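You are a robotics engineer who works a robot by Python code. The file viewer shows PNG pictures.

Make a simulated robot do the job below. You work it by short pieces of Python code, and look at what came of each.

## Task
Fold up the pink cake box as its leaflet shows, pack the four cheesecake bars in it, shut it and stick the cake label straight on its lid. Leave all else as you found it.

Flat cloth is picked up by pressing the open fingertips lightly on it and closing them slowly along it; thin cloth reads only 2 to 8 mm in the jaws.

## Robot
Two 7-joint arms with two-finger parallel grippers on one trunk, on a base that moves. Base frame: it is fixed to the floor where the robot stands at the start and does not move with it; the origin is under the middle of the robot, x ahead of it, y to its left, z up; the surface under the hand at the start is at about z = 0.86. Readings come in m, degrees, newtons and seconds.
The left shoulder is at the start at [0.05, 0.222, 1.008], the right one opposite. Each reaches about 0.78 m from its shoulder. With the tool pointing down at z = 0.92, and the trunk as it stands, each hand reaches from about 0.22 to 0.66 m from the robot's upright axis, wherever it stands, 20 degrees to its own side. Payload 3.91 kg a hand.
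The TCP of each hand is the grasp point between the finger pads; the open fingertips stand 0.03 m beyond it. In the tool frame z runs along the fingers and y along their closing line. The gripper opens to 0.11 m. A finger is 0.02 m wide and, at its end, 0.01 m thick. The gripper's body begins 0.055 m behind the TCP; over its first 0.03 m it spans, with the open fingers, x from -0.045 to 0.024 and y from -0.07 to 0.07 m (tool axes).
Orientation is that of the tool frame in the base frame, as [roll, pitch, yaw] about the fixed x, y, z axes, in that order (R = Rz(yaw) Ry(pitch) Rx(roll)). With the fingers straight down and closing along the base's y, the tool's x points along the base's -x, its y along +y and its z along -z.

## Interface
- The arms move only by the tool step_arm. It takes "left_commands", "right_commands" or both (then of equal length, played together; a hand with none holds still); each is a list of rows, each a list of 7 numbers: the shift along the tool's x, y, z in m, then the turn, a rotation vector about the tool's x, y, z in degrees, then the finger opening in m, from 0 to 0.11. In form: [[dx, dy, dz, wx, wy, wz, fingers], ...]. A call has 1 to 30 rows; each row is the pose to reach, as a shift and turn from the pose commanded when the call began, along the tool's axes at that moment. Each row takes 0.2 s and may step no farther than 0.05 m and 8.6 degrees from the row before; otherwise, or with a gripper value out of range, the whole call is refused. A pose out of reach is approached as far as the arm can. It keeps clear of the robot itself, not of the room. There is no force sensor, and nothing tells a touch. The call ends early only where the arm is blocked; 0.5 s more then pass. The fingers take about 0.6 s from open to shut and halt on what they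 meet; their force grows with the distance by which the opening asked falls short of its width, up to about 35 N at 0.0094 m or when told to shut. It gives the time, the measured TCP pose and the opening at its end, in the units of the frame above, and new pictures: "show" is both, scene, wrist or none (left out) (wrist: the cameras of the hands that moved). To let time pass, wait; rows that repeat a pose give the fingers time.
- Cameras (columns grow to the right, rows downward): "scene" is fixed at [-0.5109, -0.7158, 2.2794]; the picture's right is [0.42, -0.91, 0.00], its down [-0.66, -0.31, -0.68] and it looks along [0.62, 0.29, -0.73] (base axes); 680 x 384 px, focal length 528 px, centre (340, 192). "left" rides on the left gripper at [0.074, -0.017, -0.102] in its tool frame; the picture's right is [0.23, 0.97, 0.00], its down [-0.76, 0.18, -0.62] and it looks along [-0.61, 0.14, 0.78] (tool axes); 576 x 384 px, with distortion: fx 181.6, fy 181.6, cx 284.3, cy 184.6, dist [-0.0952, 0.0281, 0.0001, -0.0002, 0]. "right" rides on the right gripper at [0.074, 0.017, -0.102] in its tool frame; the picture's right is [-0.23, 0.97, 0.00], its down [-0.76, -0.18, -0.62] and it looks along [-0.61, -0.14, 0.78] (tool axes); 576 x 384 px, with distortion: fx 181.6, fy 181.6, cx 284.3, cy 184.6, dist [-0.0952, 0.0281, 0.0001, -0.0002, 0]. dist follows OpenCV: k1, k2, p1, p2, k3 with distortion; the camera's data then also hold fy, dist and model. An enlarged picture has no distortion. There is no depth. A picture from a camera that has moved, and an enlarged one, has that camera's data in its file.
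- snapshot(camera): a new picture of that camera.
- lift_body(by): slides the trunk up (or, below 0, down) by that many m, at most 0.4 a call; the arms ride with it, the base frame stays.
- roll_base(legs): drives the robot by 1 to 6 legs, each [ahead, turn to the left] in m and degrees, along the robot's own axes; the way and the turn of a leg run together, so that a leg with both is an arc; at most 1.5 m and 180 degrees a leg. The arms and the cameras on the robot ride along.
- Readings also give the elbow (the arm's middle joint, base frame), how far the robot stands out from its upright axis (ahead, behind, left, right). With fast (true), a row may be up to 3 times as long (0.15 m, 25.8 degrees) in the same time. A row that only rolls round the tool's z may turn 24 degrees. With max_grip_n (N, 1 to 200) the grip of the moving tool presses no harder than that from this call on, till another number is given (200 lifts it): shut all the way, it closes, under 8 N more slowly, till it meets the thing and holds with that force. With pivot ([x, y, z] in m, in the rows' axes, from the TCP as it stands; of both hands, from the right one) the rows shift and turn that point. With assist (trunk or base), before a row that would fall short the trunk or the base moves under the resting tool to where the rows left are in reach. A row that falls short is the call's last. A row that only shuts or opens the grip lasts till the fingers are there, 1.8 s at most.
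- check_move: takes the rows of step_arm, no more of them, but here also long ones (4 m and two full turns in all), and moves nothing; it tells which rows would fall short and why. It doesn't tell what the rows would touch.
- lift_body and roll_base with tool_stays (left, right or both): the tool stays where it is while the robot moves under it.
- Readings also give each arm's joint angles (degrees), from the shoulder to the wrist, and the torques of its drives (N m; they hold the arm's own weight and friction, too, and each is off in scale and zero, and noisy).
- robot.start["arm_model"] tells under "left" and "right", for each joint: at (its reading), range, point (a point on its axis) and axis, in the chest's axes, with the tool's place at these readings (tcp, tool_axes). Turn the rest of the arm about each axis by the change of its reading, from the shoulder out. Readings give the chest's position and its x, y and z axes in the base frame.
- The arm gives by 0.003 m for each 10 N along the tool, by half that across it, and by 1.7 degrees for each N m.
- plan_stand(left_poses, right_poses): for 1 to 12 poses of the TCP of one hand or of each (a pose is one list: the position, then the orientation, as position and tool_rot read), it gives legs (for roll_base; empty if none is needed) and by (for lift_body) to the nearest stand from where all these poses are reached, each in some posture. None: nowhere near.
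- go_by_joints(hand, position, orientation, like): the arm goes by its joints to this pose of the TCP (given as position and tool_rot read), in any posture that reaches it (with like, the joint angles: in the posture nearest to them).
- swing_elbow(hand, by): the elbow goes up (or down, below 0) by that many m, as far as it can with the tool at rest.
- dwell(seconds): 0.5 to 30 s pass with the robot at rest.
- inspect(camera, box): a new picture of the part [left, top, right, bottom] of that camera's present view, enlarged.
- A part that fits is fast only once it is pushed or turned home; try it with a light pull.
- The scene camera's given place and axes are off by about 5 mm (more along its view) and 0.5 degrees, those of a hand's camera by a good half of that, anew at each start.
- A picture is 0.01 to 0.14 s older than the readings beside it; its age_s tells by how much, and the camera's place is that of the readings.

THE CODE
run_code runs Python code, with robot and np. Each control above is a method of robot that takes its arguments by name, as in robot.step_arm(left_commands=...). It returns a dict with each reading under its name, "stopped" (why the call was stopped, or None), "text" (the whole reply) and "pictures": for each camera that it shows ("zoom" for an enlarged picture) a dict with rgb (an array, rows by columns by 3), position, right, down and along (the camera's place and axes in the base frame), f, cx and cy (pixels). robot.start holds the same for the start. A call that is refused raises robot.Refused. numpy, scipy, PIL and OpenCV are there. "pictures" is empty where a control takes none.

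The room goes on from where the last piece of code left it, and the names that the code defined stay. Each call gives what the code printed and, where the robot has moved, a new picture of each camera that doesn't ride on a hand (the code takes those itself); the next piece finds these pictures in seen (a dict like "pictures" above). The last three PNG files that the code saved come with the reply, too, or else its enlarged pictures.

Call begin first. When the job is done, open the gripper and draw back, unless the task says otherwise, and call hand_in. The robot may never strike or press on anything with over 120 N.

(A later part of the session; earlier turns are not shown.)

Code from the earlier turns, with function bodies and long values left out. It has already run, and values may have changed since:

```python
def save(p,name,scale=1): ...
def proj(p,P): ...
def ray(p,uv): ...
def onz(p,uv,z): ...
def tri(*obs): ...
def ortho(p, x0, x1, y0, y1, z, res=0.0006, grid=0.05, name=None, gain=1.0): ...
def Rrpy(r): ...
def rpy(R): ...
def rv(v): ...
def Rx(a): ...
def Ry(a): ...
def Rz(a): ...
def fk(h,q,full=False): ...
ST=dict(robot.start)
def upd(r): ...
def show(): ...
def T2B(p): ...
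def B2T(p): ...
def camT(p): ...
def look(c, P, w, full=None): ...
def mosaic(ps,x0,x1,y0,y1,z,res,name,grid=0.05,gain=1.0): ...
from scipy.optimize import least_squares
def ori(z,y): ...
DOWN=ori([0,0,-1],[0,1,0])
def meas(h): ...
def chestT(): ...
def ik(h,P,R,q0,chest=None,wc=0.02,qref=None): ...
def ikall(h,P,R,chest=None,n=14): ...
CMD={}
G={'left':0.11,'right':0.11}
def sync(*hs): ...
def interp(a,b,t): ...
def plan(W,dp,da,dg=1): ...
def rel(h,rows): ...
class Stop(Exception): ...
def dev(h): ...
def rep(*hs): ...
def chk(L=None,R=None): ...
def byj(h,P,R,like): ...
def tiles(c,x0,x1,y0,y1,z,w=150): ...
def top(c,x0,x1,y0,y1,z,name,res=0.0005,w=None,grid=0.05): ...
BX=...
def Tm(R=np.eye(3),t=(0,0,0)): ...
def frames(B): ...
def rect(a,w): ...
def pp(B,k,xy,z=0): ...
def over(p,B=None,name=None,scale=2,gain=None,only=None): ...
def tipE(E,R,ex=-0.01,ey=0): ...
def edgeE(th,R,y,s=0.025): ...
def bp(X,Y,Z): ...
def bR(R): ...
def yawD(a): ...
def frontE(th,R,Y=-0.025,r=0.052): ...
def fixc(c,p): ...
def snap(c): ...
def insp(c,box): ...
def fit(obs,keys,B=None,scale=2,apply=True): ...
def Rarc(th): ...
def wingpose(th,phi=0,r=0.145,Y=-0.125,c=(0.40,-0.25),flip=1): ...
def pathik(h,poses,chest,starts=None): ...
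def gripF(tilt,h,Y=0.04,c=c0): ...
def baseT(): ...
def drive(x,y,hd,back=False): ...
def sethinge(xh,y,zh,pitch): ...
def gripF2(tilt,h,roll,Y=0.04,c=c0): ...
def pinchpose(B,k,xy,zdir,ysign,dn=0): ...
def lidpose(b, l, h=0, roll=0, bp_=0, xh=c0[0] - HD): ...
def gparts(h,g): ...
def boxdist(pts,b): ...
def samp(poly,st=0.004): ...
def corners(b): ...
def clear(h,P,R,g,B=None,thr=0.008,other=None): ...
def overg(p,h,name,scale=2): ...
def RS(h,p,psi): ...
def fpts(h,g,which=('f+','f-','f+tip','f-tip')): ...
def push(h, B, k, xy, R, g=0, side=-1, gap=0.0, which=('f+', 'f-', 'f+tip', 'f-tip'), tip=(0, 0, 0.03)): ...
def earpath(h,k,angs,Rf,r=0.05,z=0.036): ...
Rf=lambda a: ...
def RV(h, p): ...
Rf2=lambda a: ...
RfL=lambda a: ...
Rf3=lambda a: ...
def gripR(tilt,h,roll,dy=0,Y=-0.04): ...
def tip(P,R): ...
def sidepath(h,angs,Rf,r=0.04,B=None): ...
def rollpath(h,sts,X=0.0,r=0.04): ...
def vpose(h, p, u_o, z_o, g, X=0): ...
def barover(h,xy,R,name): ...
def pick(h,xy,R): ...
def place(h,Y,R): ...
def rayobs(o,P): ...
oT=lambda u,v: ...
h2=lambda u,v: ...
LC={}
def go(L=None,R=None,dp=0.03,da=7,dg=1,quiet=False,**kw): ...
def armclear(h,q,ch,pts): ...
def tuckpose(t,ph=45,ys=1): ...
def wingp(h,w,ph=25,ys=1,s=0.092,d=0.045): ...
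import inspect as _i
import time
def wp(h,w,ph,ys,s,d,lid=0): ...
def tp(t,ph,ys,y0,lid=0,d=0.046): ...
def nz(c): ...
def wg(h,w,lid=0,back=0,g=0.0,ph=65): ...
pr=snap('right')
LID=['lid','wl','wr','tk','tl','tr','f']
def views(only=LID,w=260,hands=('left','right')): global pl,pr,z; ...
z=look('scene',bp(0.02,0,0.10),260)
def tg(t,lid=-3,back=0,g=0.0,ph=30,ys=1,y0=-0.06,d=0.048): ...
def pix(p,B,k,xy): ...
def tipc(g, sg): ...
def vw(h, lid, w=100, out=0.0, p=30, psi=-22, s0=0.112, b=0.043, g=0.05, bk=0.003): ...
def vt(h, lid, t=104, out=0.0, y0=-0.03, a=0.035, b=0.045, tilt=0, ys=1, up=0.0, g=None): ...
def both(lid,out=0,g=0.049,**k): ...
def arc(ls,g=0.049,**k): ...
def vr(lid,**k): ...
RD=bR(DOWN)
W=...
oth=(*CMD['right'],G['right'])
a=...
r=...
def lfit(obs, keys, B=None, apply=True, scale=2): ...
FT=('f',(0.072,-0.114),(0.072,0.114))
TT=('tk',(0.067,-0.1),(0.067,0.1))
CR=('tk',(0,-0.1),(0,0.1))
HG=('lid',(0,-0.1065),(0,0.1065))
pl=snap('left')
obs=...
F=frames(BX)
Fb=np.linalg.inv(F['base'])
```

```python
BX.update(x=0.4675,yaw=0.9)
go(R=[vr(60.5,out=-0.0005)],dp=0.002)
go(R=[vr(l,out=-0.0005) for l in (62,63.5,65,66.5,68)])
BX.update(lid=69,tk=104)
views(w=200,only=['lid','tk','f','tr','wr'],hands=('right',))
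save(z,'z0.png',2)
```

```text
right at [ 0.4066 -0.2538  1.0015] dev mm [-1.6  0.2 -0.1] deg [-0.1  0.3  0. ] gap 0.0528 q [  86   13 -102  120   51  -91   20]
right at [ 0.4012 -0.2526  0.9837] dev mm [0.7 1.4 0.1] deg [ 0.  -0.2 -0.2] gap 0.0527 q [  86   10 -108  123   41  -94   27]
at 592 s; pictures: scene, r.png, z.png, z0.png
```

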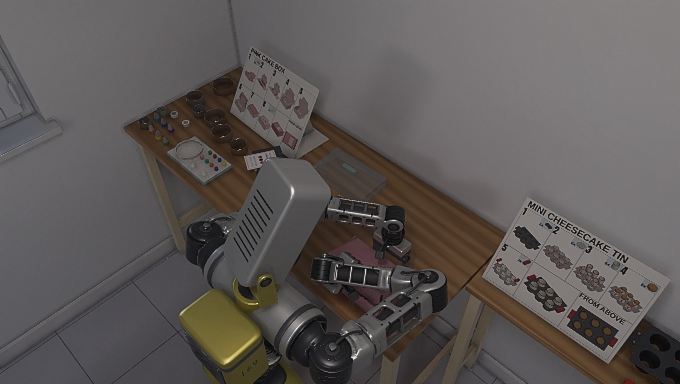

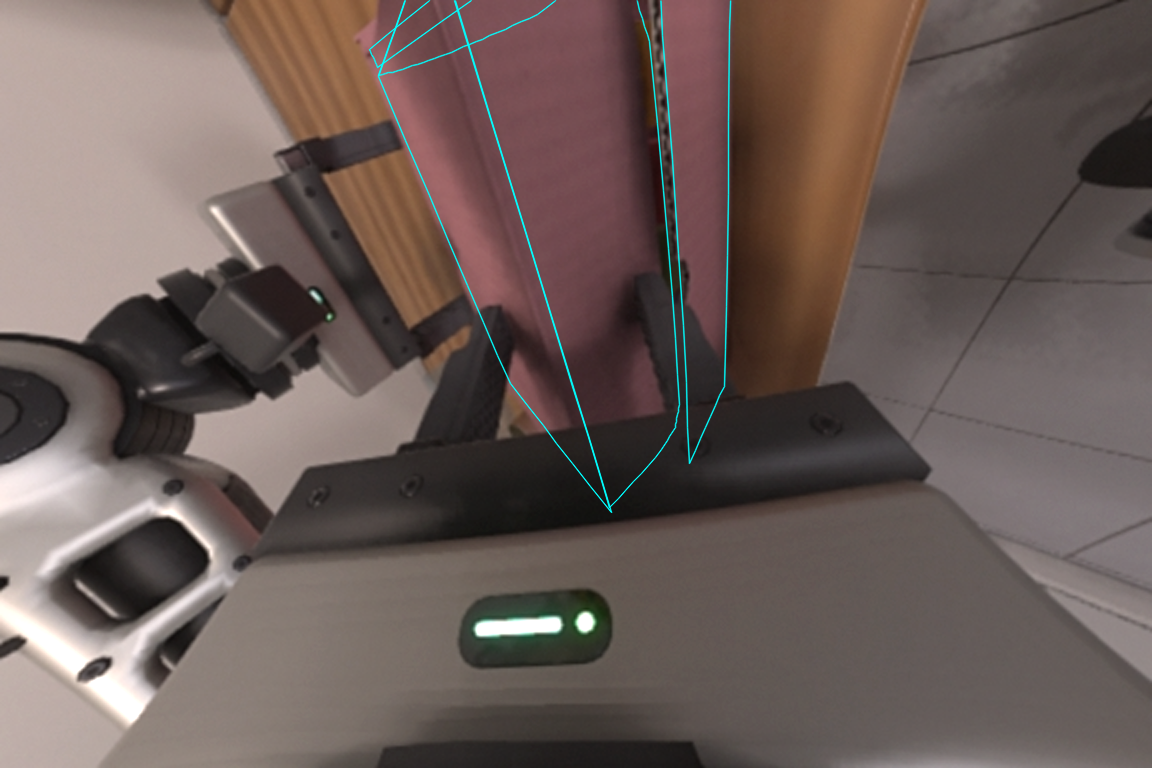

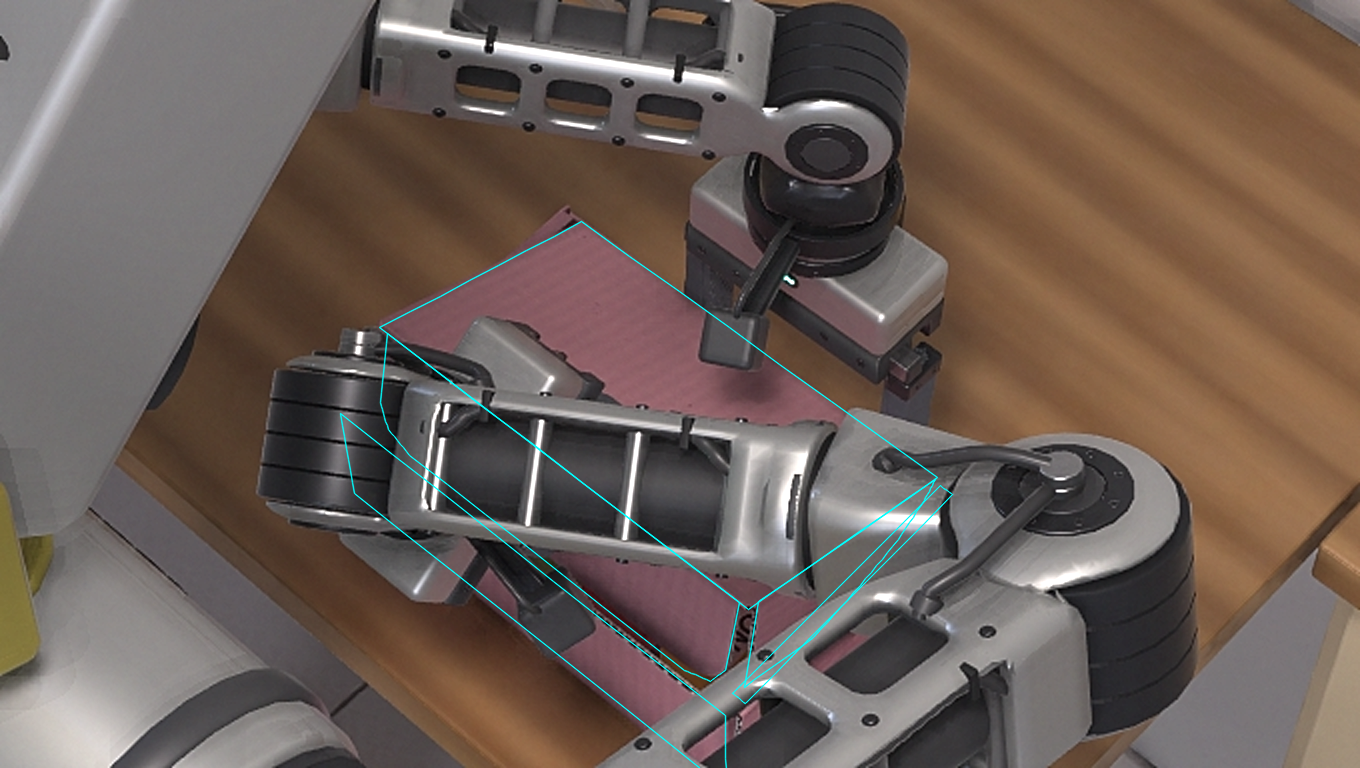

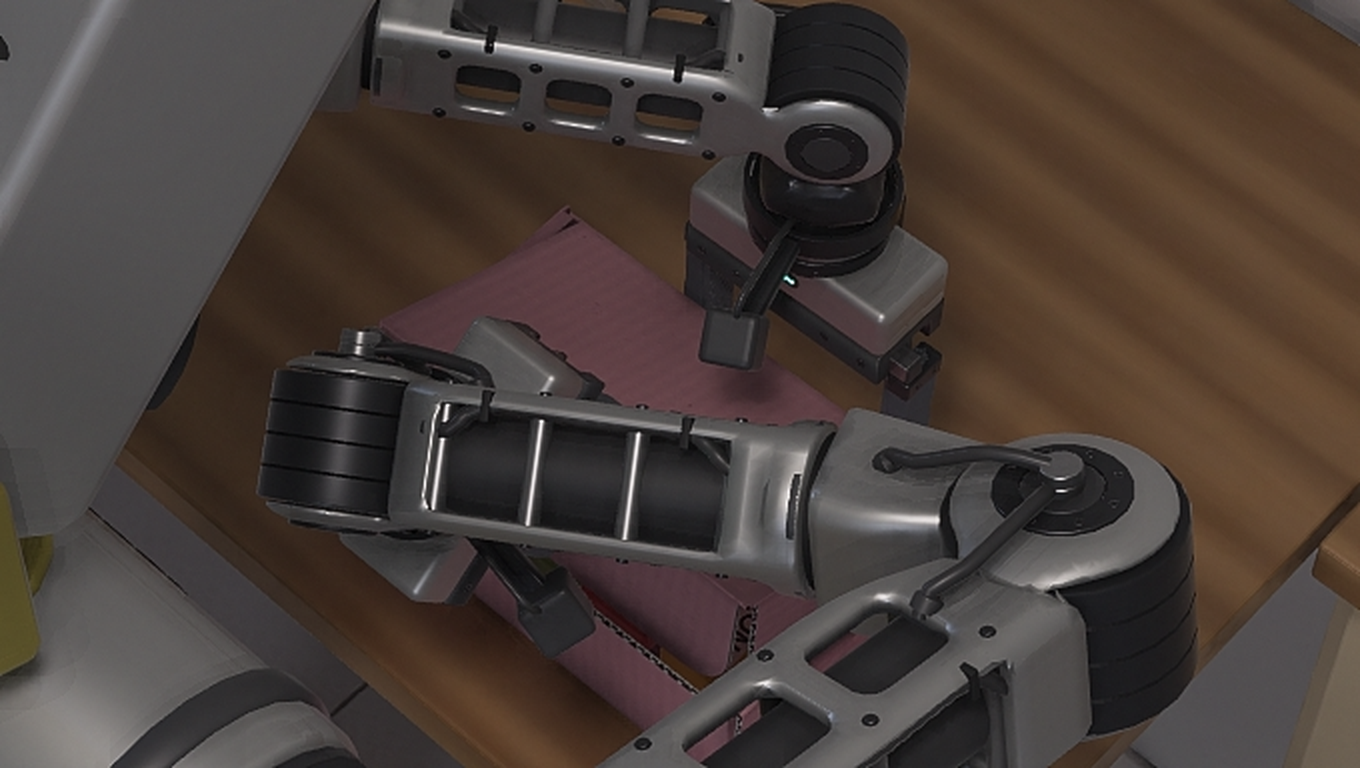

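```python
def vp(lid,tilt,g=0.0519,s=0.1115,y0=0.0,dn=0.0):
    # upper finger's inner tip edge on the lid at s; hand leaning 'tilt' from upright
    A=(frames(dict(BX,lid=lid))['lid']@[s,y0,-0.0015,1])[:3]
    t=np.radians(tilt);R=bR(ori([np.sin(t),0,-np.cos(t)],[-np.cos(t),0,-np.sin(t)]))
    return A+R[:,1]*g/2-R[:,2]*0.03-[0,0,dn],R,g
print(vp(68,38.5)[0],vr(68)[0],(vp(68,38.5)[1]-vr(68)[1]).round(2))
print(clear('right',*vp(69.5,24),dict(BX,lid=69.5,tk=96),thr=0.012,other=(*CMD['left'],G['left'])))
go(R=[vp(68.5,32),vp(69.5,24)],da=3)
go(L=[(bp(0.11,-0.02,0.075),RD,0.10),(bp(0.12,-0.0,0.16),RD,0.10),(bp(0.09,0.20,0.19),RD,0.10),([0.47,0.0,1.05],RS('left',55,0),0.10)])
BX.update(lid=70,tk=96)
views(w=200,only=['lid','tk','f','tr','wr','wl','tl'])
```

```text
[ 0.4001 -0.2541  0.9839] [ 0.4001 -0.2541  0.9838] [[ 0. -0. -0.]
 [ 0. -0. -0.]
 [ 0.  0. -0.]]
{'f-tip:lid': 0, 'f+tip:tk': 5}
right at [ 0.4036 -0.2546  0.9912] dev mm [ 1.6 -0.5  0.4] deg [ 0.2 -0.3 -0.2] gap 0.0522 q [  86   14 -100  118   58  -88   16]
left at [0.4695 0.0004 1.0486] dev mm [-0.5  0.4 -1.4] deg [-0.1  0.2  0.4] gap 0.0997 q [ 62  67 -61  99 111 -78 117]
at 598 s; pictures: scene, l.png, r.png, z.png
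```

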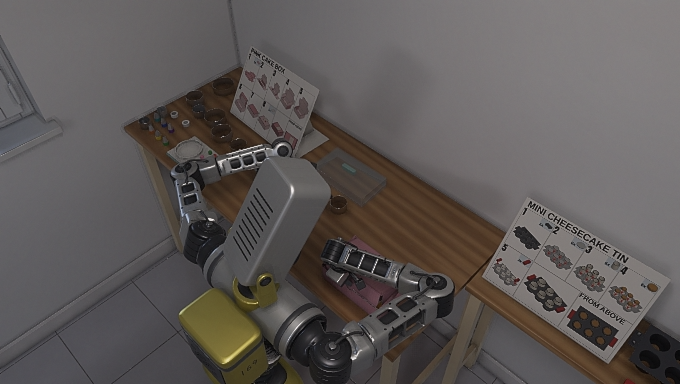

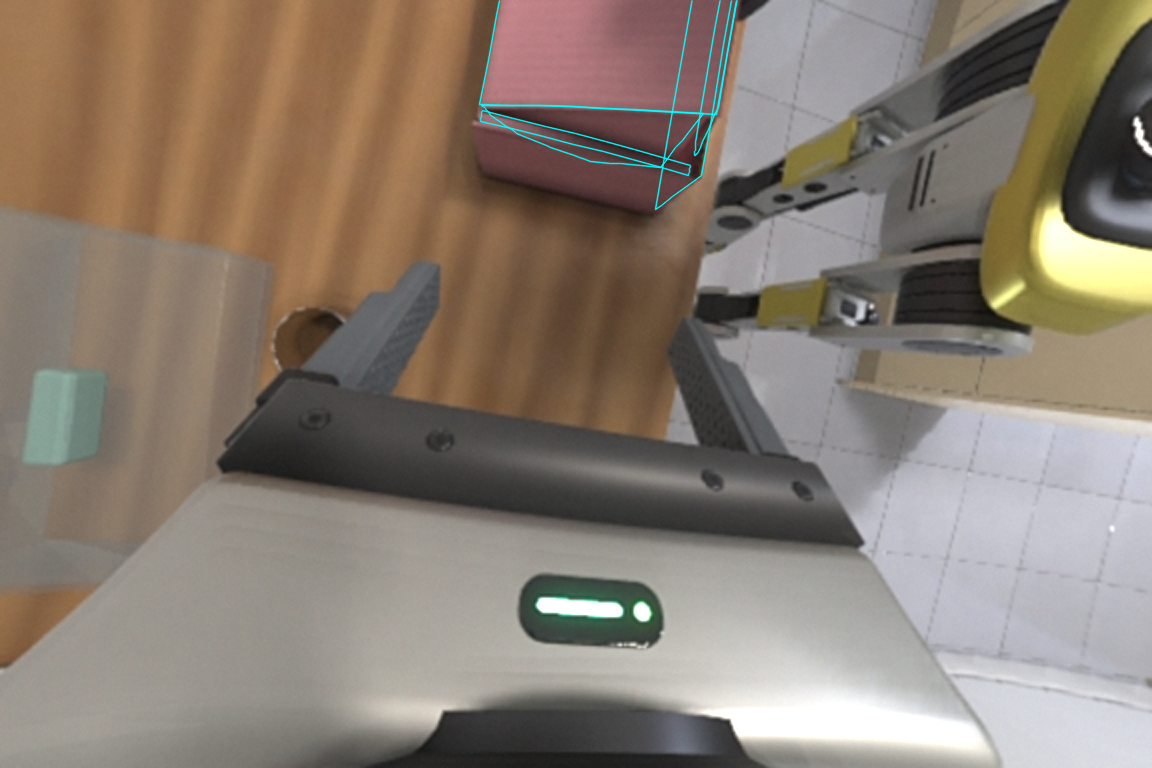

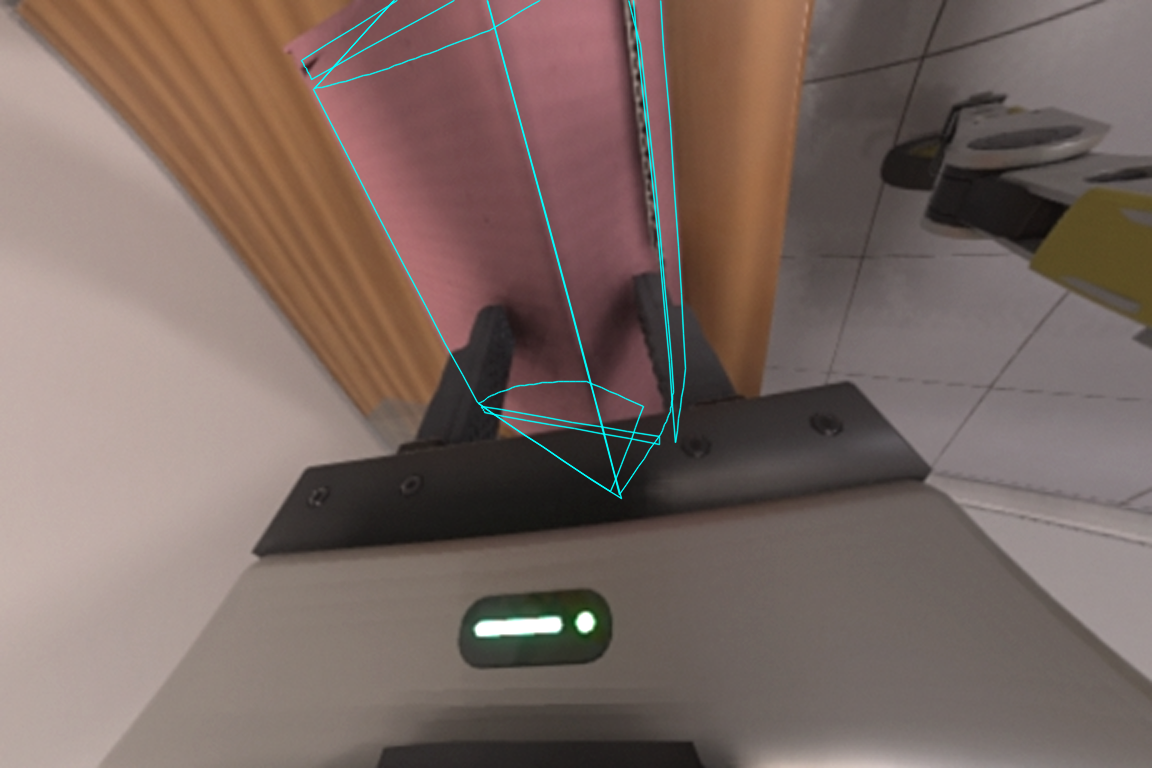

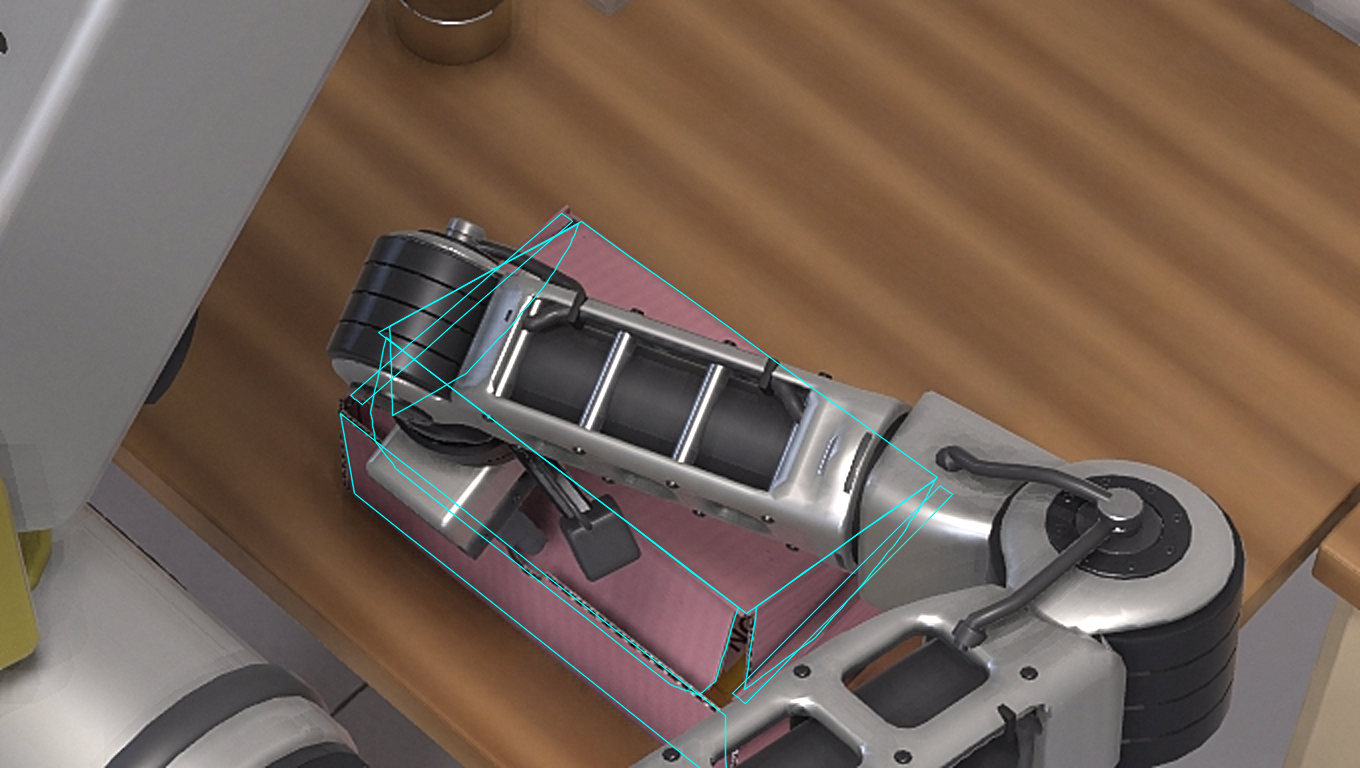

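```python
go(R=[vp(70.5,12,g=0.06),vp(72,3,g=0.068)],da=4)
go(R=[vp(l,3,g=0.068) for l in np.linspace(72,85,8)[1:]])
BX.update(lid=85,tk=90)
views(w=200,only=['lid','f','tr','tl'])
```

```text
right at [ 0.4015 -0.2538  0.9968] dev mm [ 0.7  0.2 -0.7] deg [ 0.1 -0.3 -0.1] gap 0.0681 q [ 84  16 -93 107  79 -87   1]
right at [ 0.3958 -0.2534  0.9736] dev mm [0.2 0.7 0.8] deg [ 0.1 -0.4  0. ] gap 0.0677 q [ 81  16 -95 107  76 -85   2]
at 602 s; pictures: scene, l.png, r.png, z.png
```

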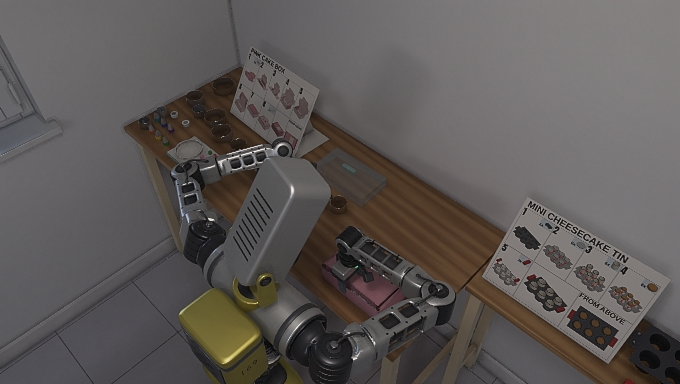

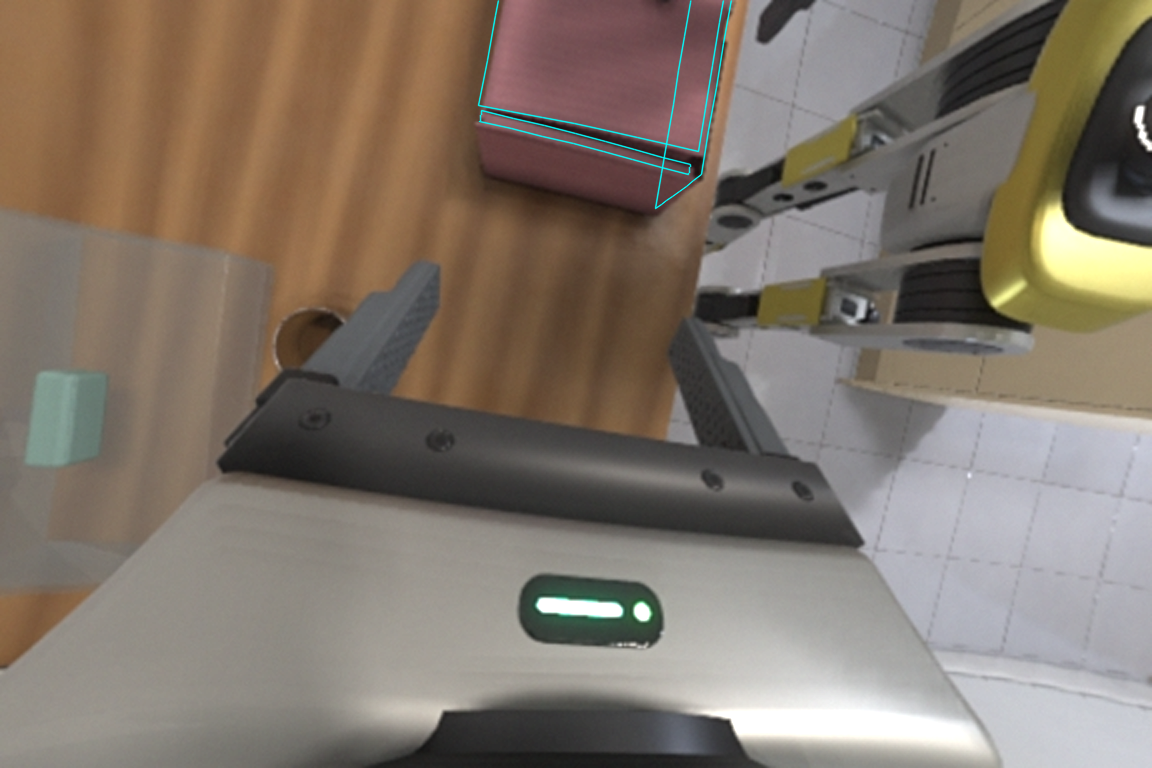

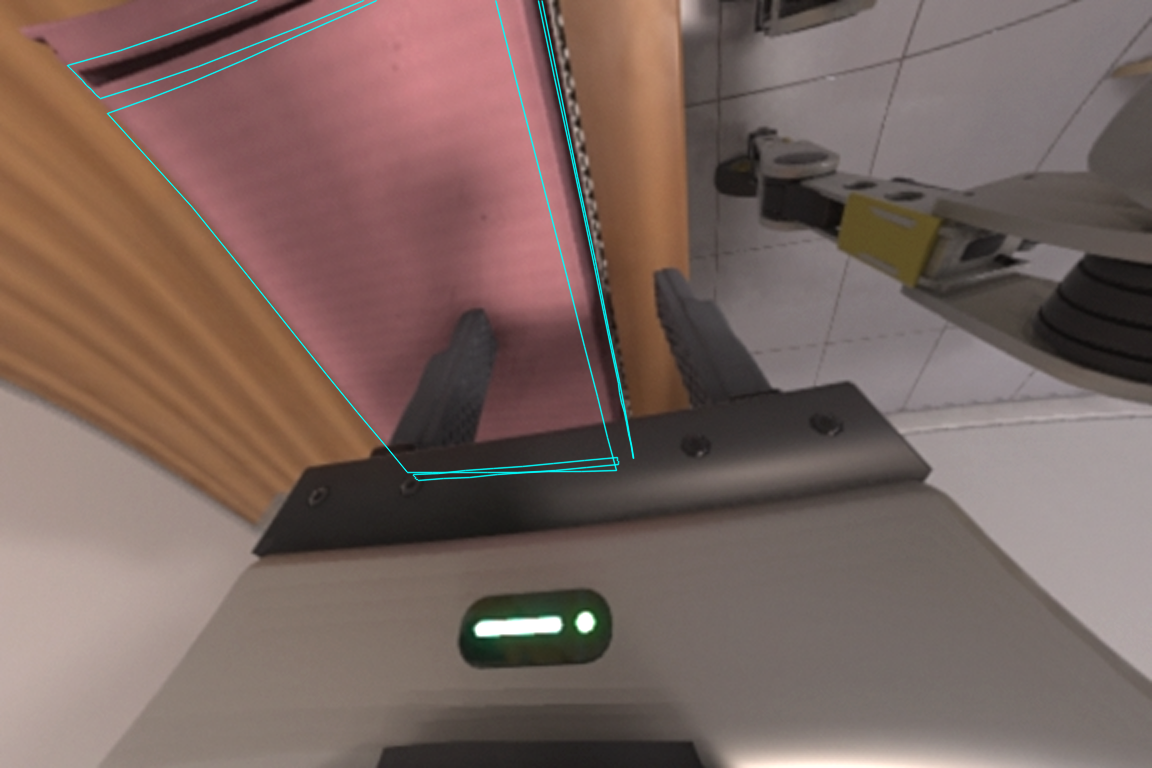

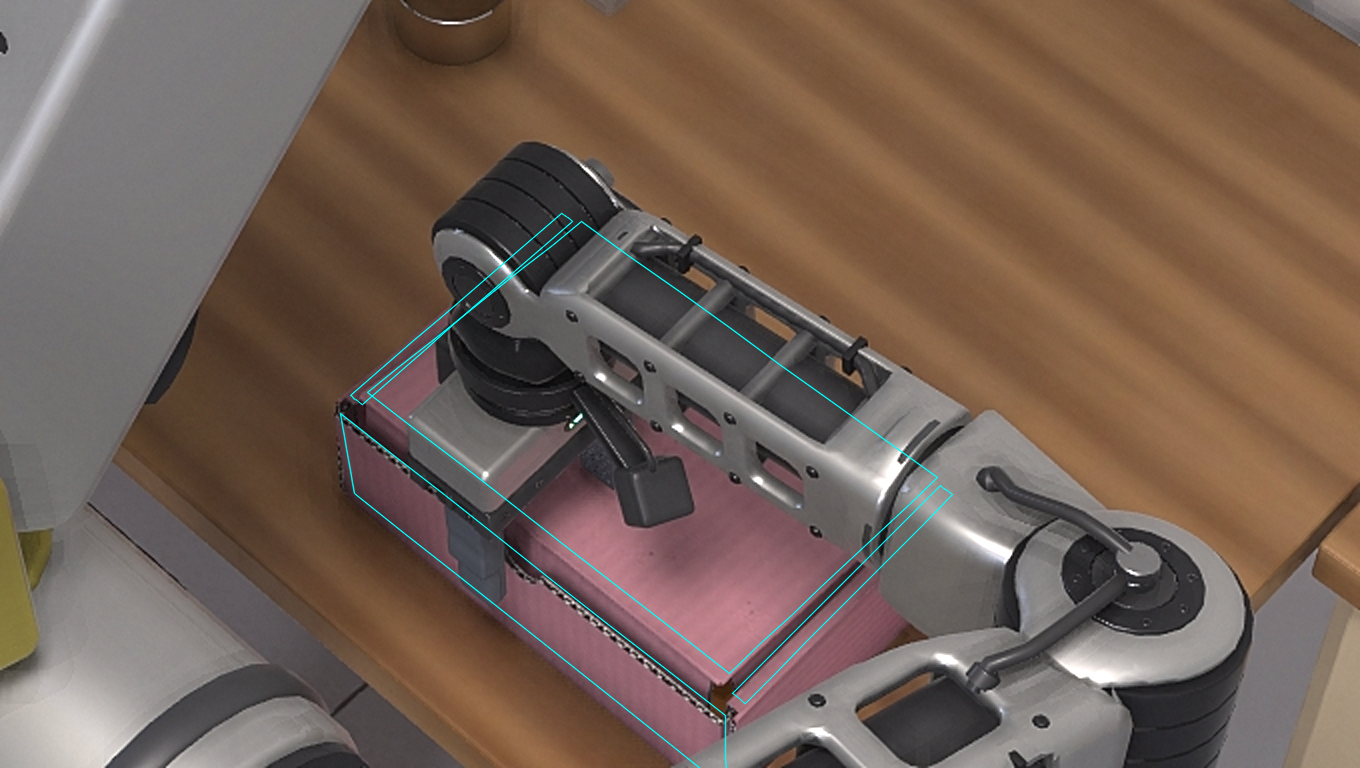

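```python
BX.update(x=0.4650)
go(R=[vp(l,2,g=0.068,s=0.109) for l in (86.5,88,89.5,90.5,91.3)])
upd(robot.dwell(seconds=1.0));rep()
P,R=CMD['right']
a=look('left',bp(0,0.11,0.07),160);save(a,'a.png',1.5)
go(R=[(P+[0,0,0.012],R,0.068)],dp=0.003,quiet=True)
go(R=[(P+[0,0,0.07],R,0.068),([0.36,-0.48,1.08],DOWN,0.068)])
BX.update(lid=90)
b=look('left',bp(0,0.11,0.07),160);save(b,'b.png',1.5)
z=look('scene',bp(0,0,0.05),160);over(z,name='z.png',only=[])
```

```text
right at [ 0.3966 -0.2531  0.9615] dev mm [1.  1.  0.2] deg [-0.1 -0.5 -0. ] gap 0.0678 q [ 80  15 -96 105  76 -85   1]
left at [0.4698 0.0003 1.0486] dev mm [-0.2  0.3 -1.4] deg [-0.1  0.2  0.2] gap 0.0997 q [ 62  67 -61  98 111 -78 117]
right at [ 0.3966 -0.2531  0.9614] dev mm [1.  1.  0.1] deg [-0.1 -0.5 -0. ] gap 0.0679 q [ 80  15 -96 105  76 -85   1]
right at [ 0.3593 -0.4796  1.0786] dev mm [-0.7  0.4 -1.4] deg [ 0.2 -0.4 -0.4] gap 0.0679 q [ 88  64 -80 132  95 -96  69]
at 609 s; pictures: scene, a.png, b.png, z.png
```

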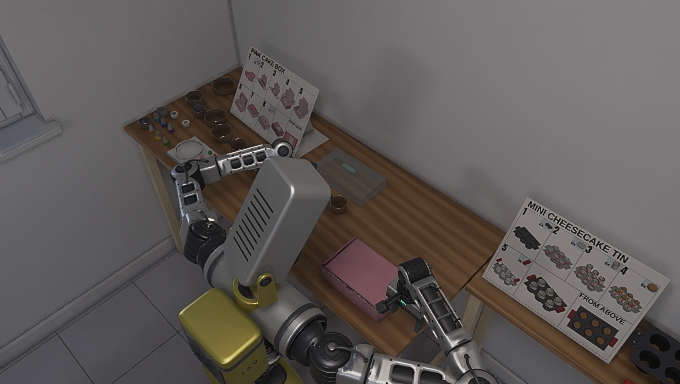

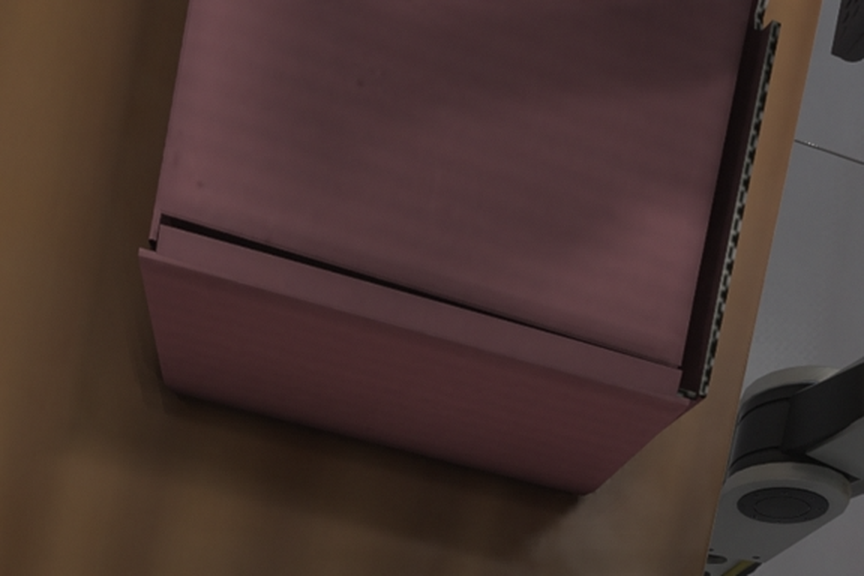

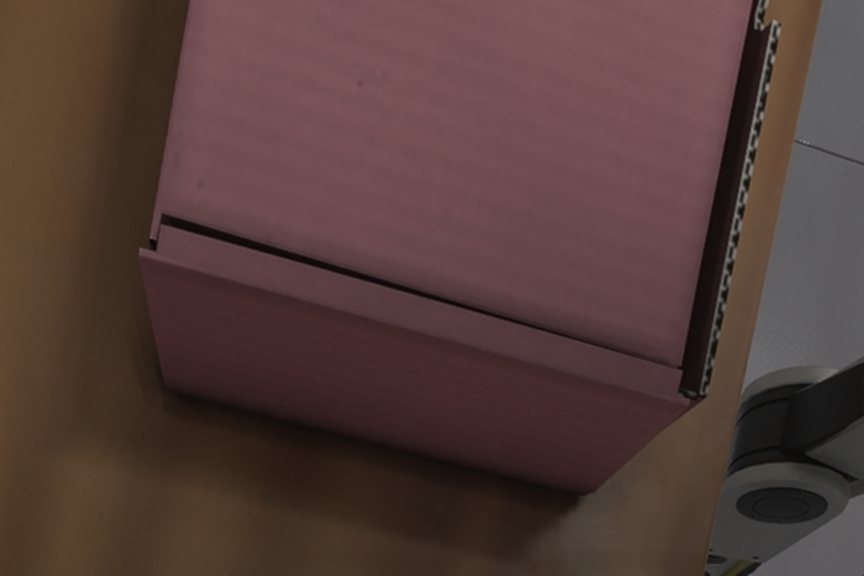

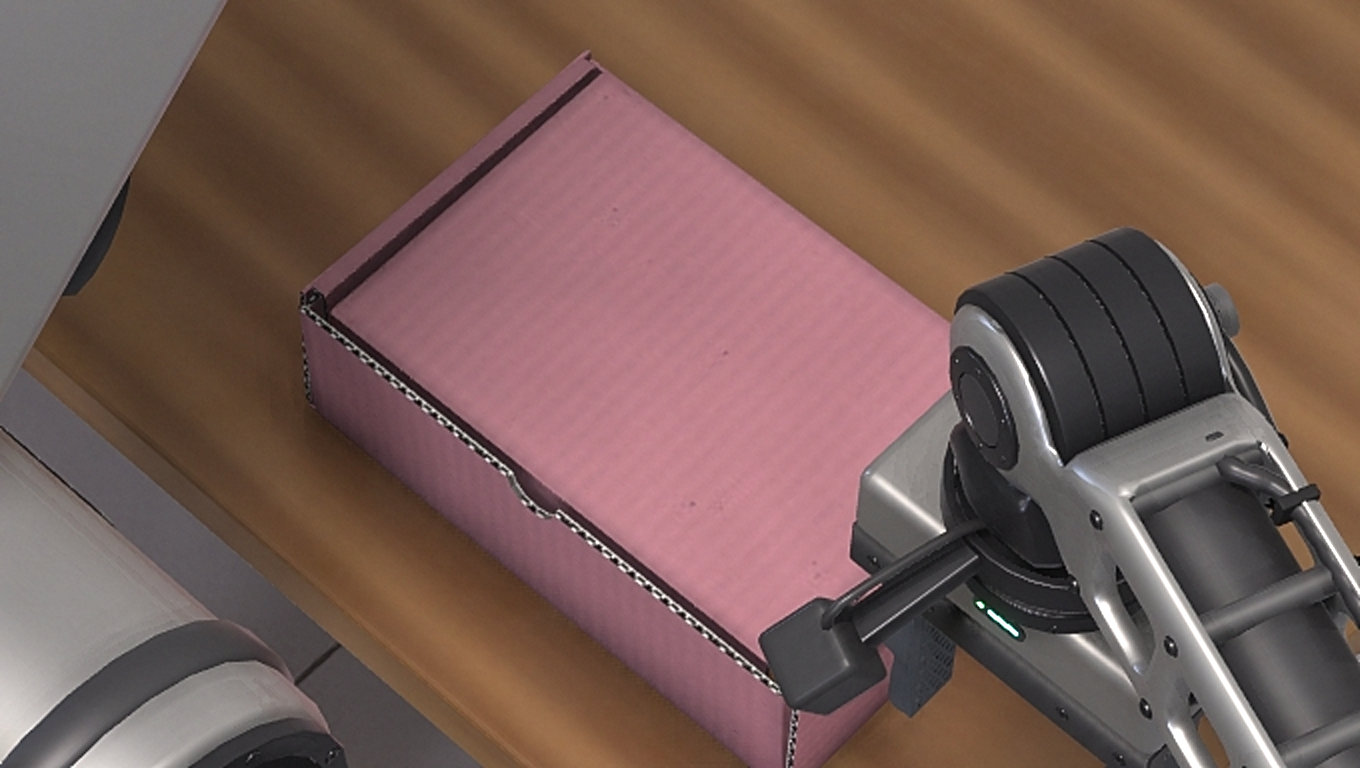

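```python
print(LC)
a=look('scene',[0.55,0.36,0.93],90);over(a,name='a.png',only=[])
def RL(psi,p):
    psi,p=np.radians([psi,p]);zz=np.array([np.cos(psi)*np.cos(p),np.sin(psi)*np.cos(p),-np.sin(p)])
    return ori(zz,-np.array([np.cos(psi)*np.sin(p),np.sin(psi)*np.sin(p),np.cos(p)]))
t0=time.time()
def CH(x,y,hd,zc=1.2): return (np.array([x,y,zc]),Rz(hd))
Pg=np.array([0.50,0.39,0.935])
for st in [(-0.1,0.3,0),(-0.05,0.3,0),(-0.1,0.4,0),(-0.1,0.2,0),(0,0.2,0),(-0.1,0.1,0),(-0.1,0.1,20)]:
    s=ikall('left',Pg,RL(-28,8),CH(*st),n=6)
    print(st,[(round(m),q.round(0).astype(int).tolist()) for q,m,el in s[:2]])
Pp=bp(-0.07,-0.019,0.093)
for st in [(-0.1,-0.26,0),(-0.15,-0.35,0),(-0.1,-0.45,0),(-0.12,-0.35,15)]:
    s=ikall('left',Pp,RL(1,10),CH(*st),n=6);s2=ikall('right',bp(0.04,-0.019,0.105),Ry(-15)@DOWN,CH(*st),n=3)
    print(st,[(round(m),q.round(0).astype(int).tolist()) for q,m,el in s[:2]],[round(m) for q,m,el in s2[:1]])
print(time.time()-t0)
```

```text
{'nr': array([0.4908, 0.3519, 0.9331]), 'fr': array([0.5908, 0.2981, 0.934 ]), 'fl': array([0.6276, 0.3646, 0.9334])}
(-0.1, 0.3, 0) [(42, [23, 19, -31, 86, 26, -15, 92]), (36, [20, 13, -24, 86, 37, -18, 73])]
(-0.05, 0.3, 0) [(41, [12, 18, -26, 99, 21, -19, 91]), (37, [10, 14, -21, 98, 30, -21, 77])]
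(-0.1, 0.4, 0) [(30, [75, 18, -115, 80, -34, -44, -142]), (24, [23, 1, -29, 80, 7, -18, 94])]
(-0.1, 0.2, 0) [(55, [45, 48, -71, 86, 109, 13, 45]), (49, [25, 36, -36, 86, -115, 7, -112])]
(0, 0.2, 0) [(36, [37, 61, -73, 108, 119, 25, 32]), (36, [-3, 25, -8, 108, 60, -23, 54])]
(-0.1, 0.1, 0) [(65, [51, 57, -79, 79, 58, 18, 104]), (41, [17, 18, 8, 79, 82, -43, 22])]
(-0.1, 0.1, 20) [(45, [68, 24, -100, 53, 43, 24, 127]), (29, [39, 6, -16, 53, 92, -40, 9])]
(-0.1, -0.26, 0) [(21, [13, -2, -49, 99, 124, 59, -29]), (19, [80, 4, -123, 99, -2, -96, -147])] [24]
(-0.15, -0.35, 0) [(27, [15, 8, -38, 101, 137, 50, -33]), (23, [80, 21, -121, 101, -10, -83, -149])] []
(-0.1, -0.45, 0) [(24, [-6, 1, -11, 117, -21, -33, 110]), (20, [13, 37, -44, 117, 144, 55, -17])] []
(-0.12, -0.35, 15) [(24, [21, 1, -52, 94, 138, 48, -32]), (23, [81, 5, -122, 94, -9, -78, -149])] [31]
5.935292720794678
at 609 s; pictures: a.png
```

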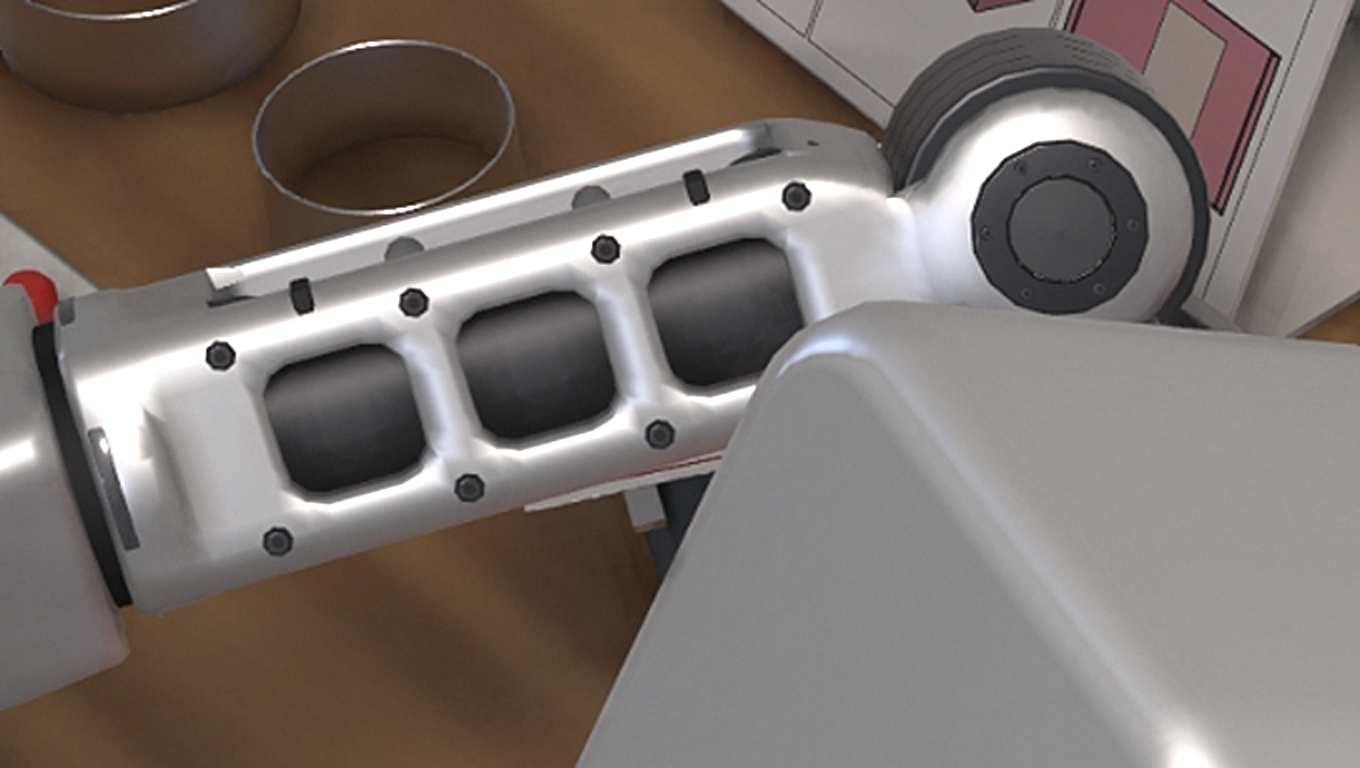

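```python
go(L=[([0.42,0.0,1.12],None,0.06),([0.38,0.0,1.13],DOWN,0.06)],R=[([0.36,-0.48,1.11],None,0.06),([0.38,-0.48,1.13],DOWN,0.06)])
print({k:v for k,v in ST.items() if 'stand' in k or 'out' in k})
r=upd(robot.roll_base(legs=[[-0.18,0]]));sync();print(r['stopped'],baseT())
```

```text
left at [ 0.3815 -0.0003  1.1282] dev mm [ 1.5 -0.3 -1.8] deg [ 0.1 -0.1 -0. ] gap 0.0595 q [  75   63  -54  125   97 -112   60]
right at [ 0.3787 -0.4811  1.1298] dev mm [-1.3 -1.1 -0.2] deg [ 0.1 -0.1 -0.3] gap 0.0601 q [  93   60  -75  126  102 -103   68]
{'stands out': [0.391, 0.293, 0.551, 0.534], "left joints allow a turn about the tool's z of": [230.0, -110.0], "right joints allow a turn about the tool's z of": [100.0, -240.0], 'left hand out of reach, approached as far as the arm can': 'row 9 (row 9: joint 4 at its end (1 is at the shoulder); short by 0.01 m and 0.0 degrees)'}
None (np.float64(-0.1450818362240184), np.float64(-0.25982384570679246), 0.14999999999999858)
at 615 s; pictures: scene
```

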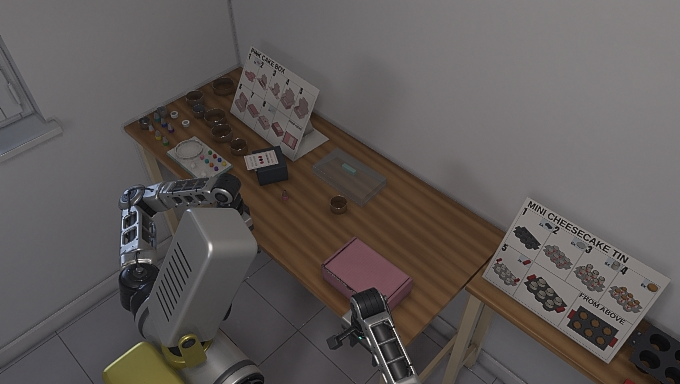

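```python
a=look('scene',[0.55,0.35,0.91],100);over(a,name='a.png',only=[],gain=1.8)
ZL0=a
r=upd(robot.roll_base(legs=[[0,84],[0.45,0],[0,-84]]));sync();print(r['stopped'],baseT());rep()
```

```text
None (np.float64(-0.10362638020708927), np.float64(0.189232960461902), 1.1499999999999986)
left at [0.2374 0.4545 1.1287] dev mm [0. 0. 0.] deg [0. 0. 0.] gap 0.0595 q [  75   63  -54  125   97 -112   61]
right at [ 0.2416 -0.0239  1.1296] dev mm [0. 0. 0.] deg [0. 0. 0.] gap 0.0601 q [  93   60  -75  126  102 -103   68]
at 625 s; pictures: scene, a.png
```

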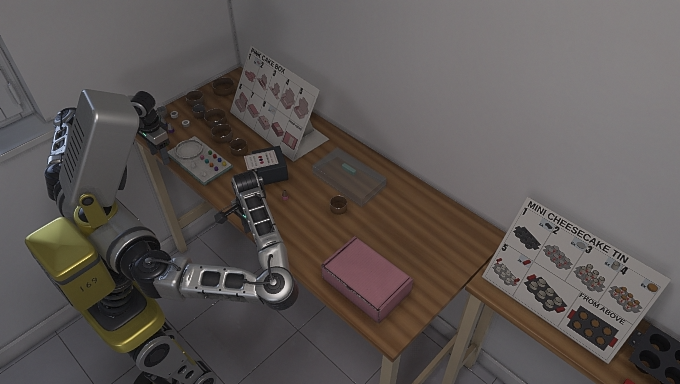

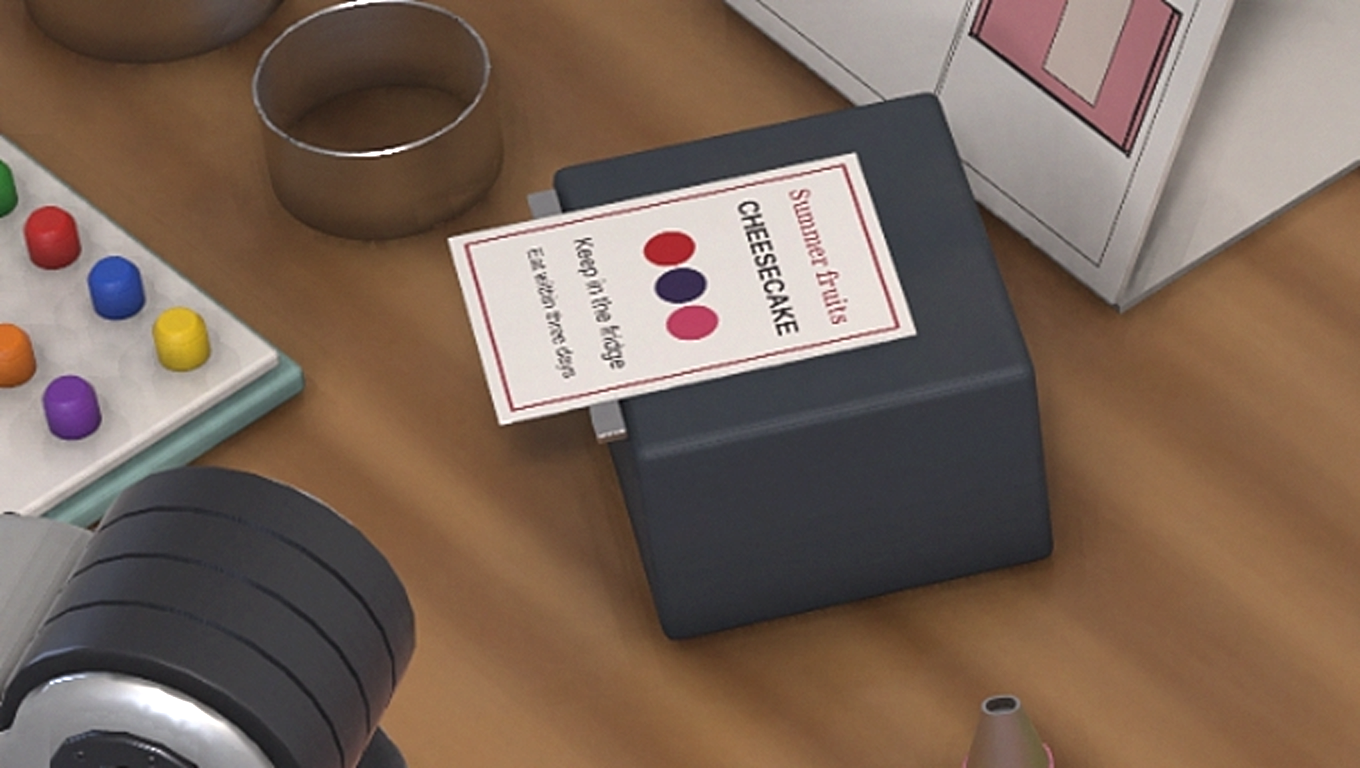

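```python
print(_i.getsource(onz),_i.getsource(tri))
px=lambda u,v:((u+.5)/2-.5,(v+.5)/2-.5)
for n,uv in dict(nl=(448,239),nr=(499,425),fr=(916,334),fl=(857,153),barL=(528,197),barR=(597,433)).items(): print(n,onz(ZL0,*px(*uv),0.9335).round(4))
for n,uv,zz in (('tray',(303,385),0.865),('tray2',(85,522),0.865),('yellow',(181,325),0.893),('purple',(72,393),0.893)): print(n,onz(ZL0,*px(*uv),zz).round(4))
W=[([0.33,0.43,1.10],RL(-28,60),0.03),([0.43,0.43,1.02],RL(-28,25),0.03)]
r=chk(L=W)
```

```text
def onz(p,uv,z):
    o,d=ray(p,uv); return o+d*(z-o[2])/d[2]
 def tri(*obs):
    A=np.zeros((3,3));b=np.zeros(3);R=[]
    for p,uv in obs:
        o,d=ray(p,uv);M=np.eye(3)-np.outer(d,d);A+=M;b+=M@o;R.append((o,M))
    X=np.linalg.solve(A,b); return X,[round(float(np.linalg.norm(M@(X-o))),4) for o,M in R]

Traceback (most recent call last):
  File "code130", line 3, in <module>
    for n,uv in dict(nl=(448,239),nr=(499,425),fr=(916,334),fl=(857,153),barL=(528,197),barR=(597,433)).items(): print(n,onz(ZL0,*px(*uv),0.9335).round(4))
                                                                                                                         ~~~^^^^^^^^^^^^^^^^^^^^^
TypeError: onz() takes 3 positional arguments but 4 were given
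at 625 s; pictures: none, as the robot has not moved
```

```python
for n,uv in dict(nl=(448,239),nr=(499,425),fr=(916,334),fl=(857,153),barL=(528,197),barR=(597,433)).items(): print(n,onz(ZL0,px(*uv),0.9335).round(4))
for n,uv,zz in (('tray',(303,385),0.865),('tray2',(85,522),0.865),('yellow',(181,325),0.893),('purple',(72,393),0.893)): print(n,onz(ZL0,px(*uv),zz).round(4))
W=[([0.33,0.43,1.10],RL(-28,60),0.03),([0.43,0.43,1.02],RL(-28,25),0.03)]
r=chk(L=W)
if 'every row' in r['text']:
    go(L=W)
    pl=snap('left');save(pl,'l.png',2)
    l2=look('left',[0.55,0.36,0.93],200);save(l2,'l2.png',2)
```

```text
nl [0.5307 0.4187 0.9335]
nr [0.4941 0.3522 0.9335]
fr [0.5944 0.2981 0.9335]
fl [0.6313 0.364  0.9335]
barL [0.5567 0.416  0.9335]
barR [0.5102 0.331  0.9335]
tray [0.5044 0.465  0.865 ]
tray2 [0.4287 0.4656 0.865 ]
yellow [0.4808 0.4827 0.893 ]
purple [0.4432 0.4828 0.893 ]
every row is in reach
left at [0.4278 0.4279 1.0208] dev mm [-2.2 -2.1  0.8] deg [-0.1 -0.  -0.1] gap 0.0304 q [ 41  64 -57 109  41 -22 120]
at 628 s; pictures: scene, l.png, l2.png
```

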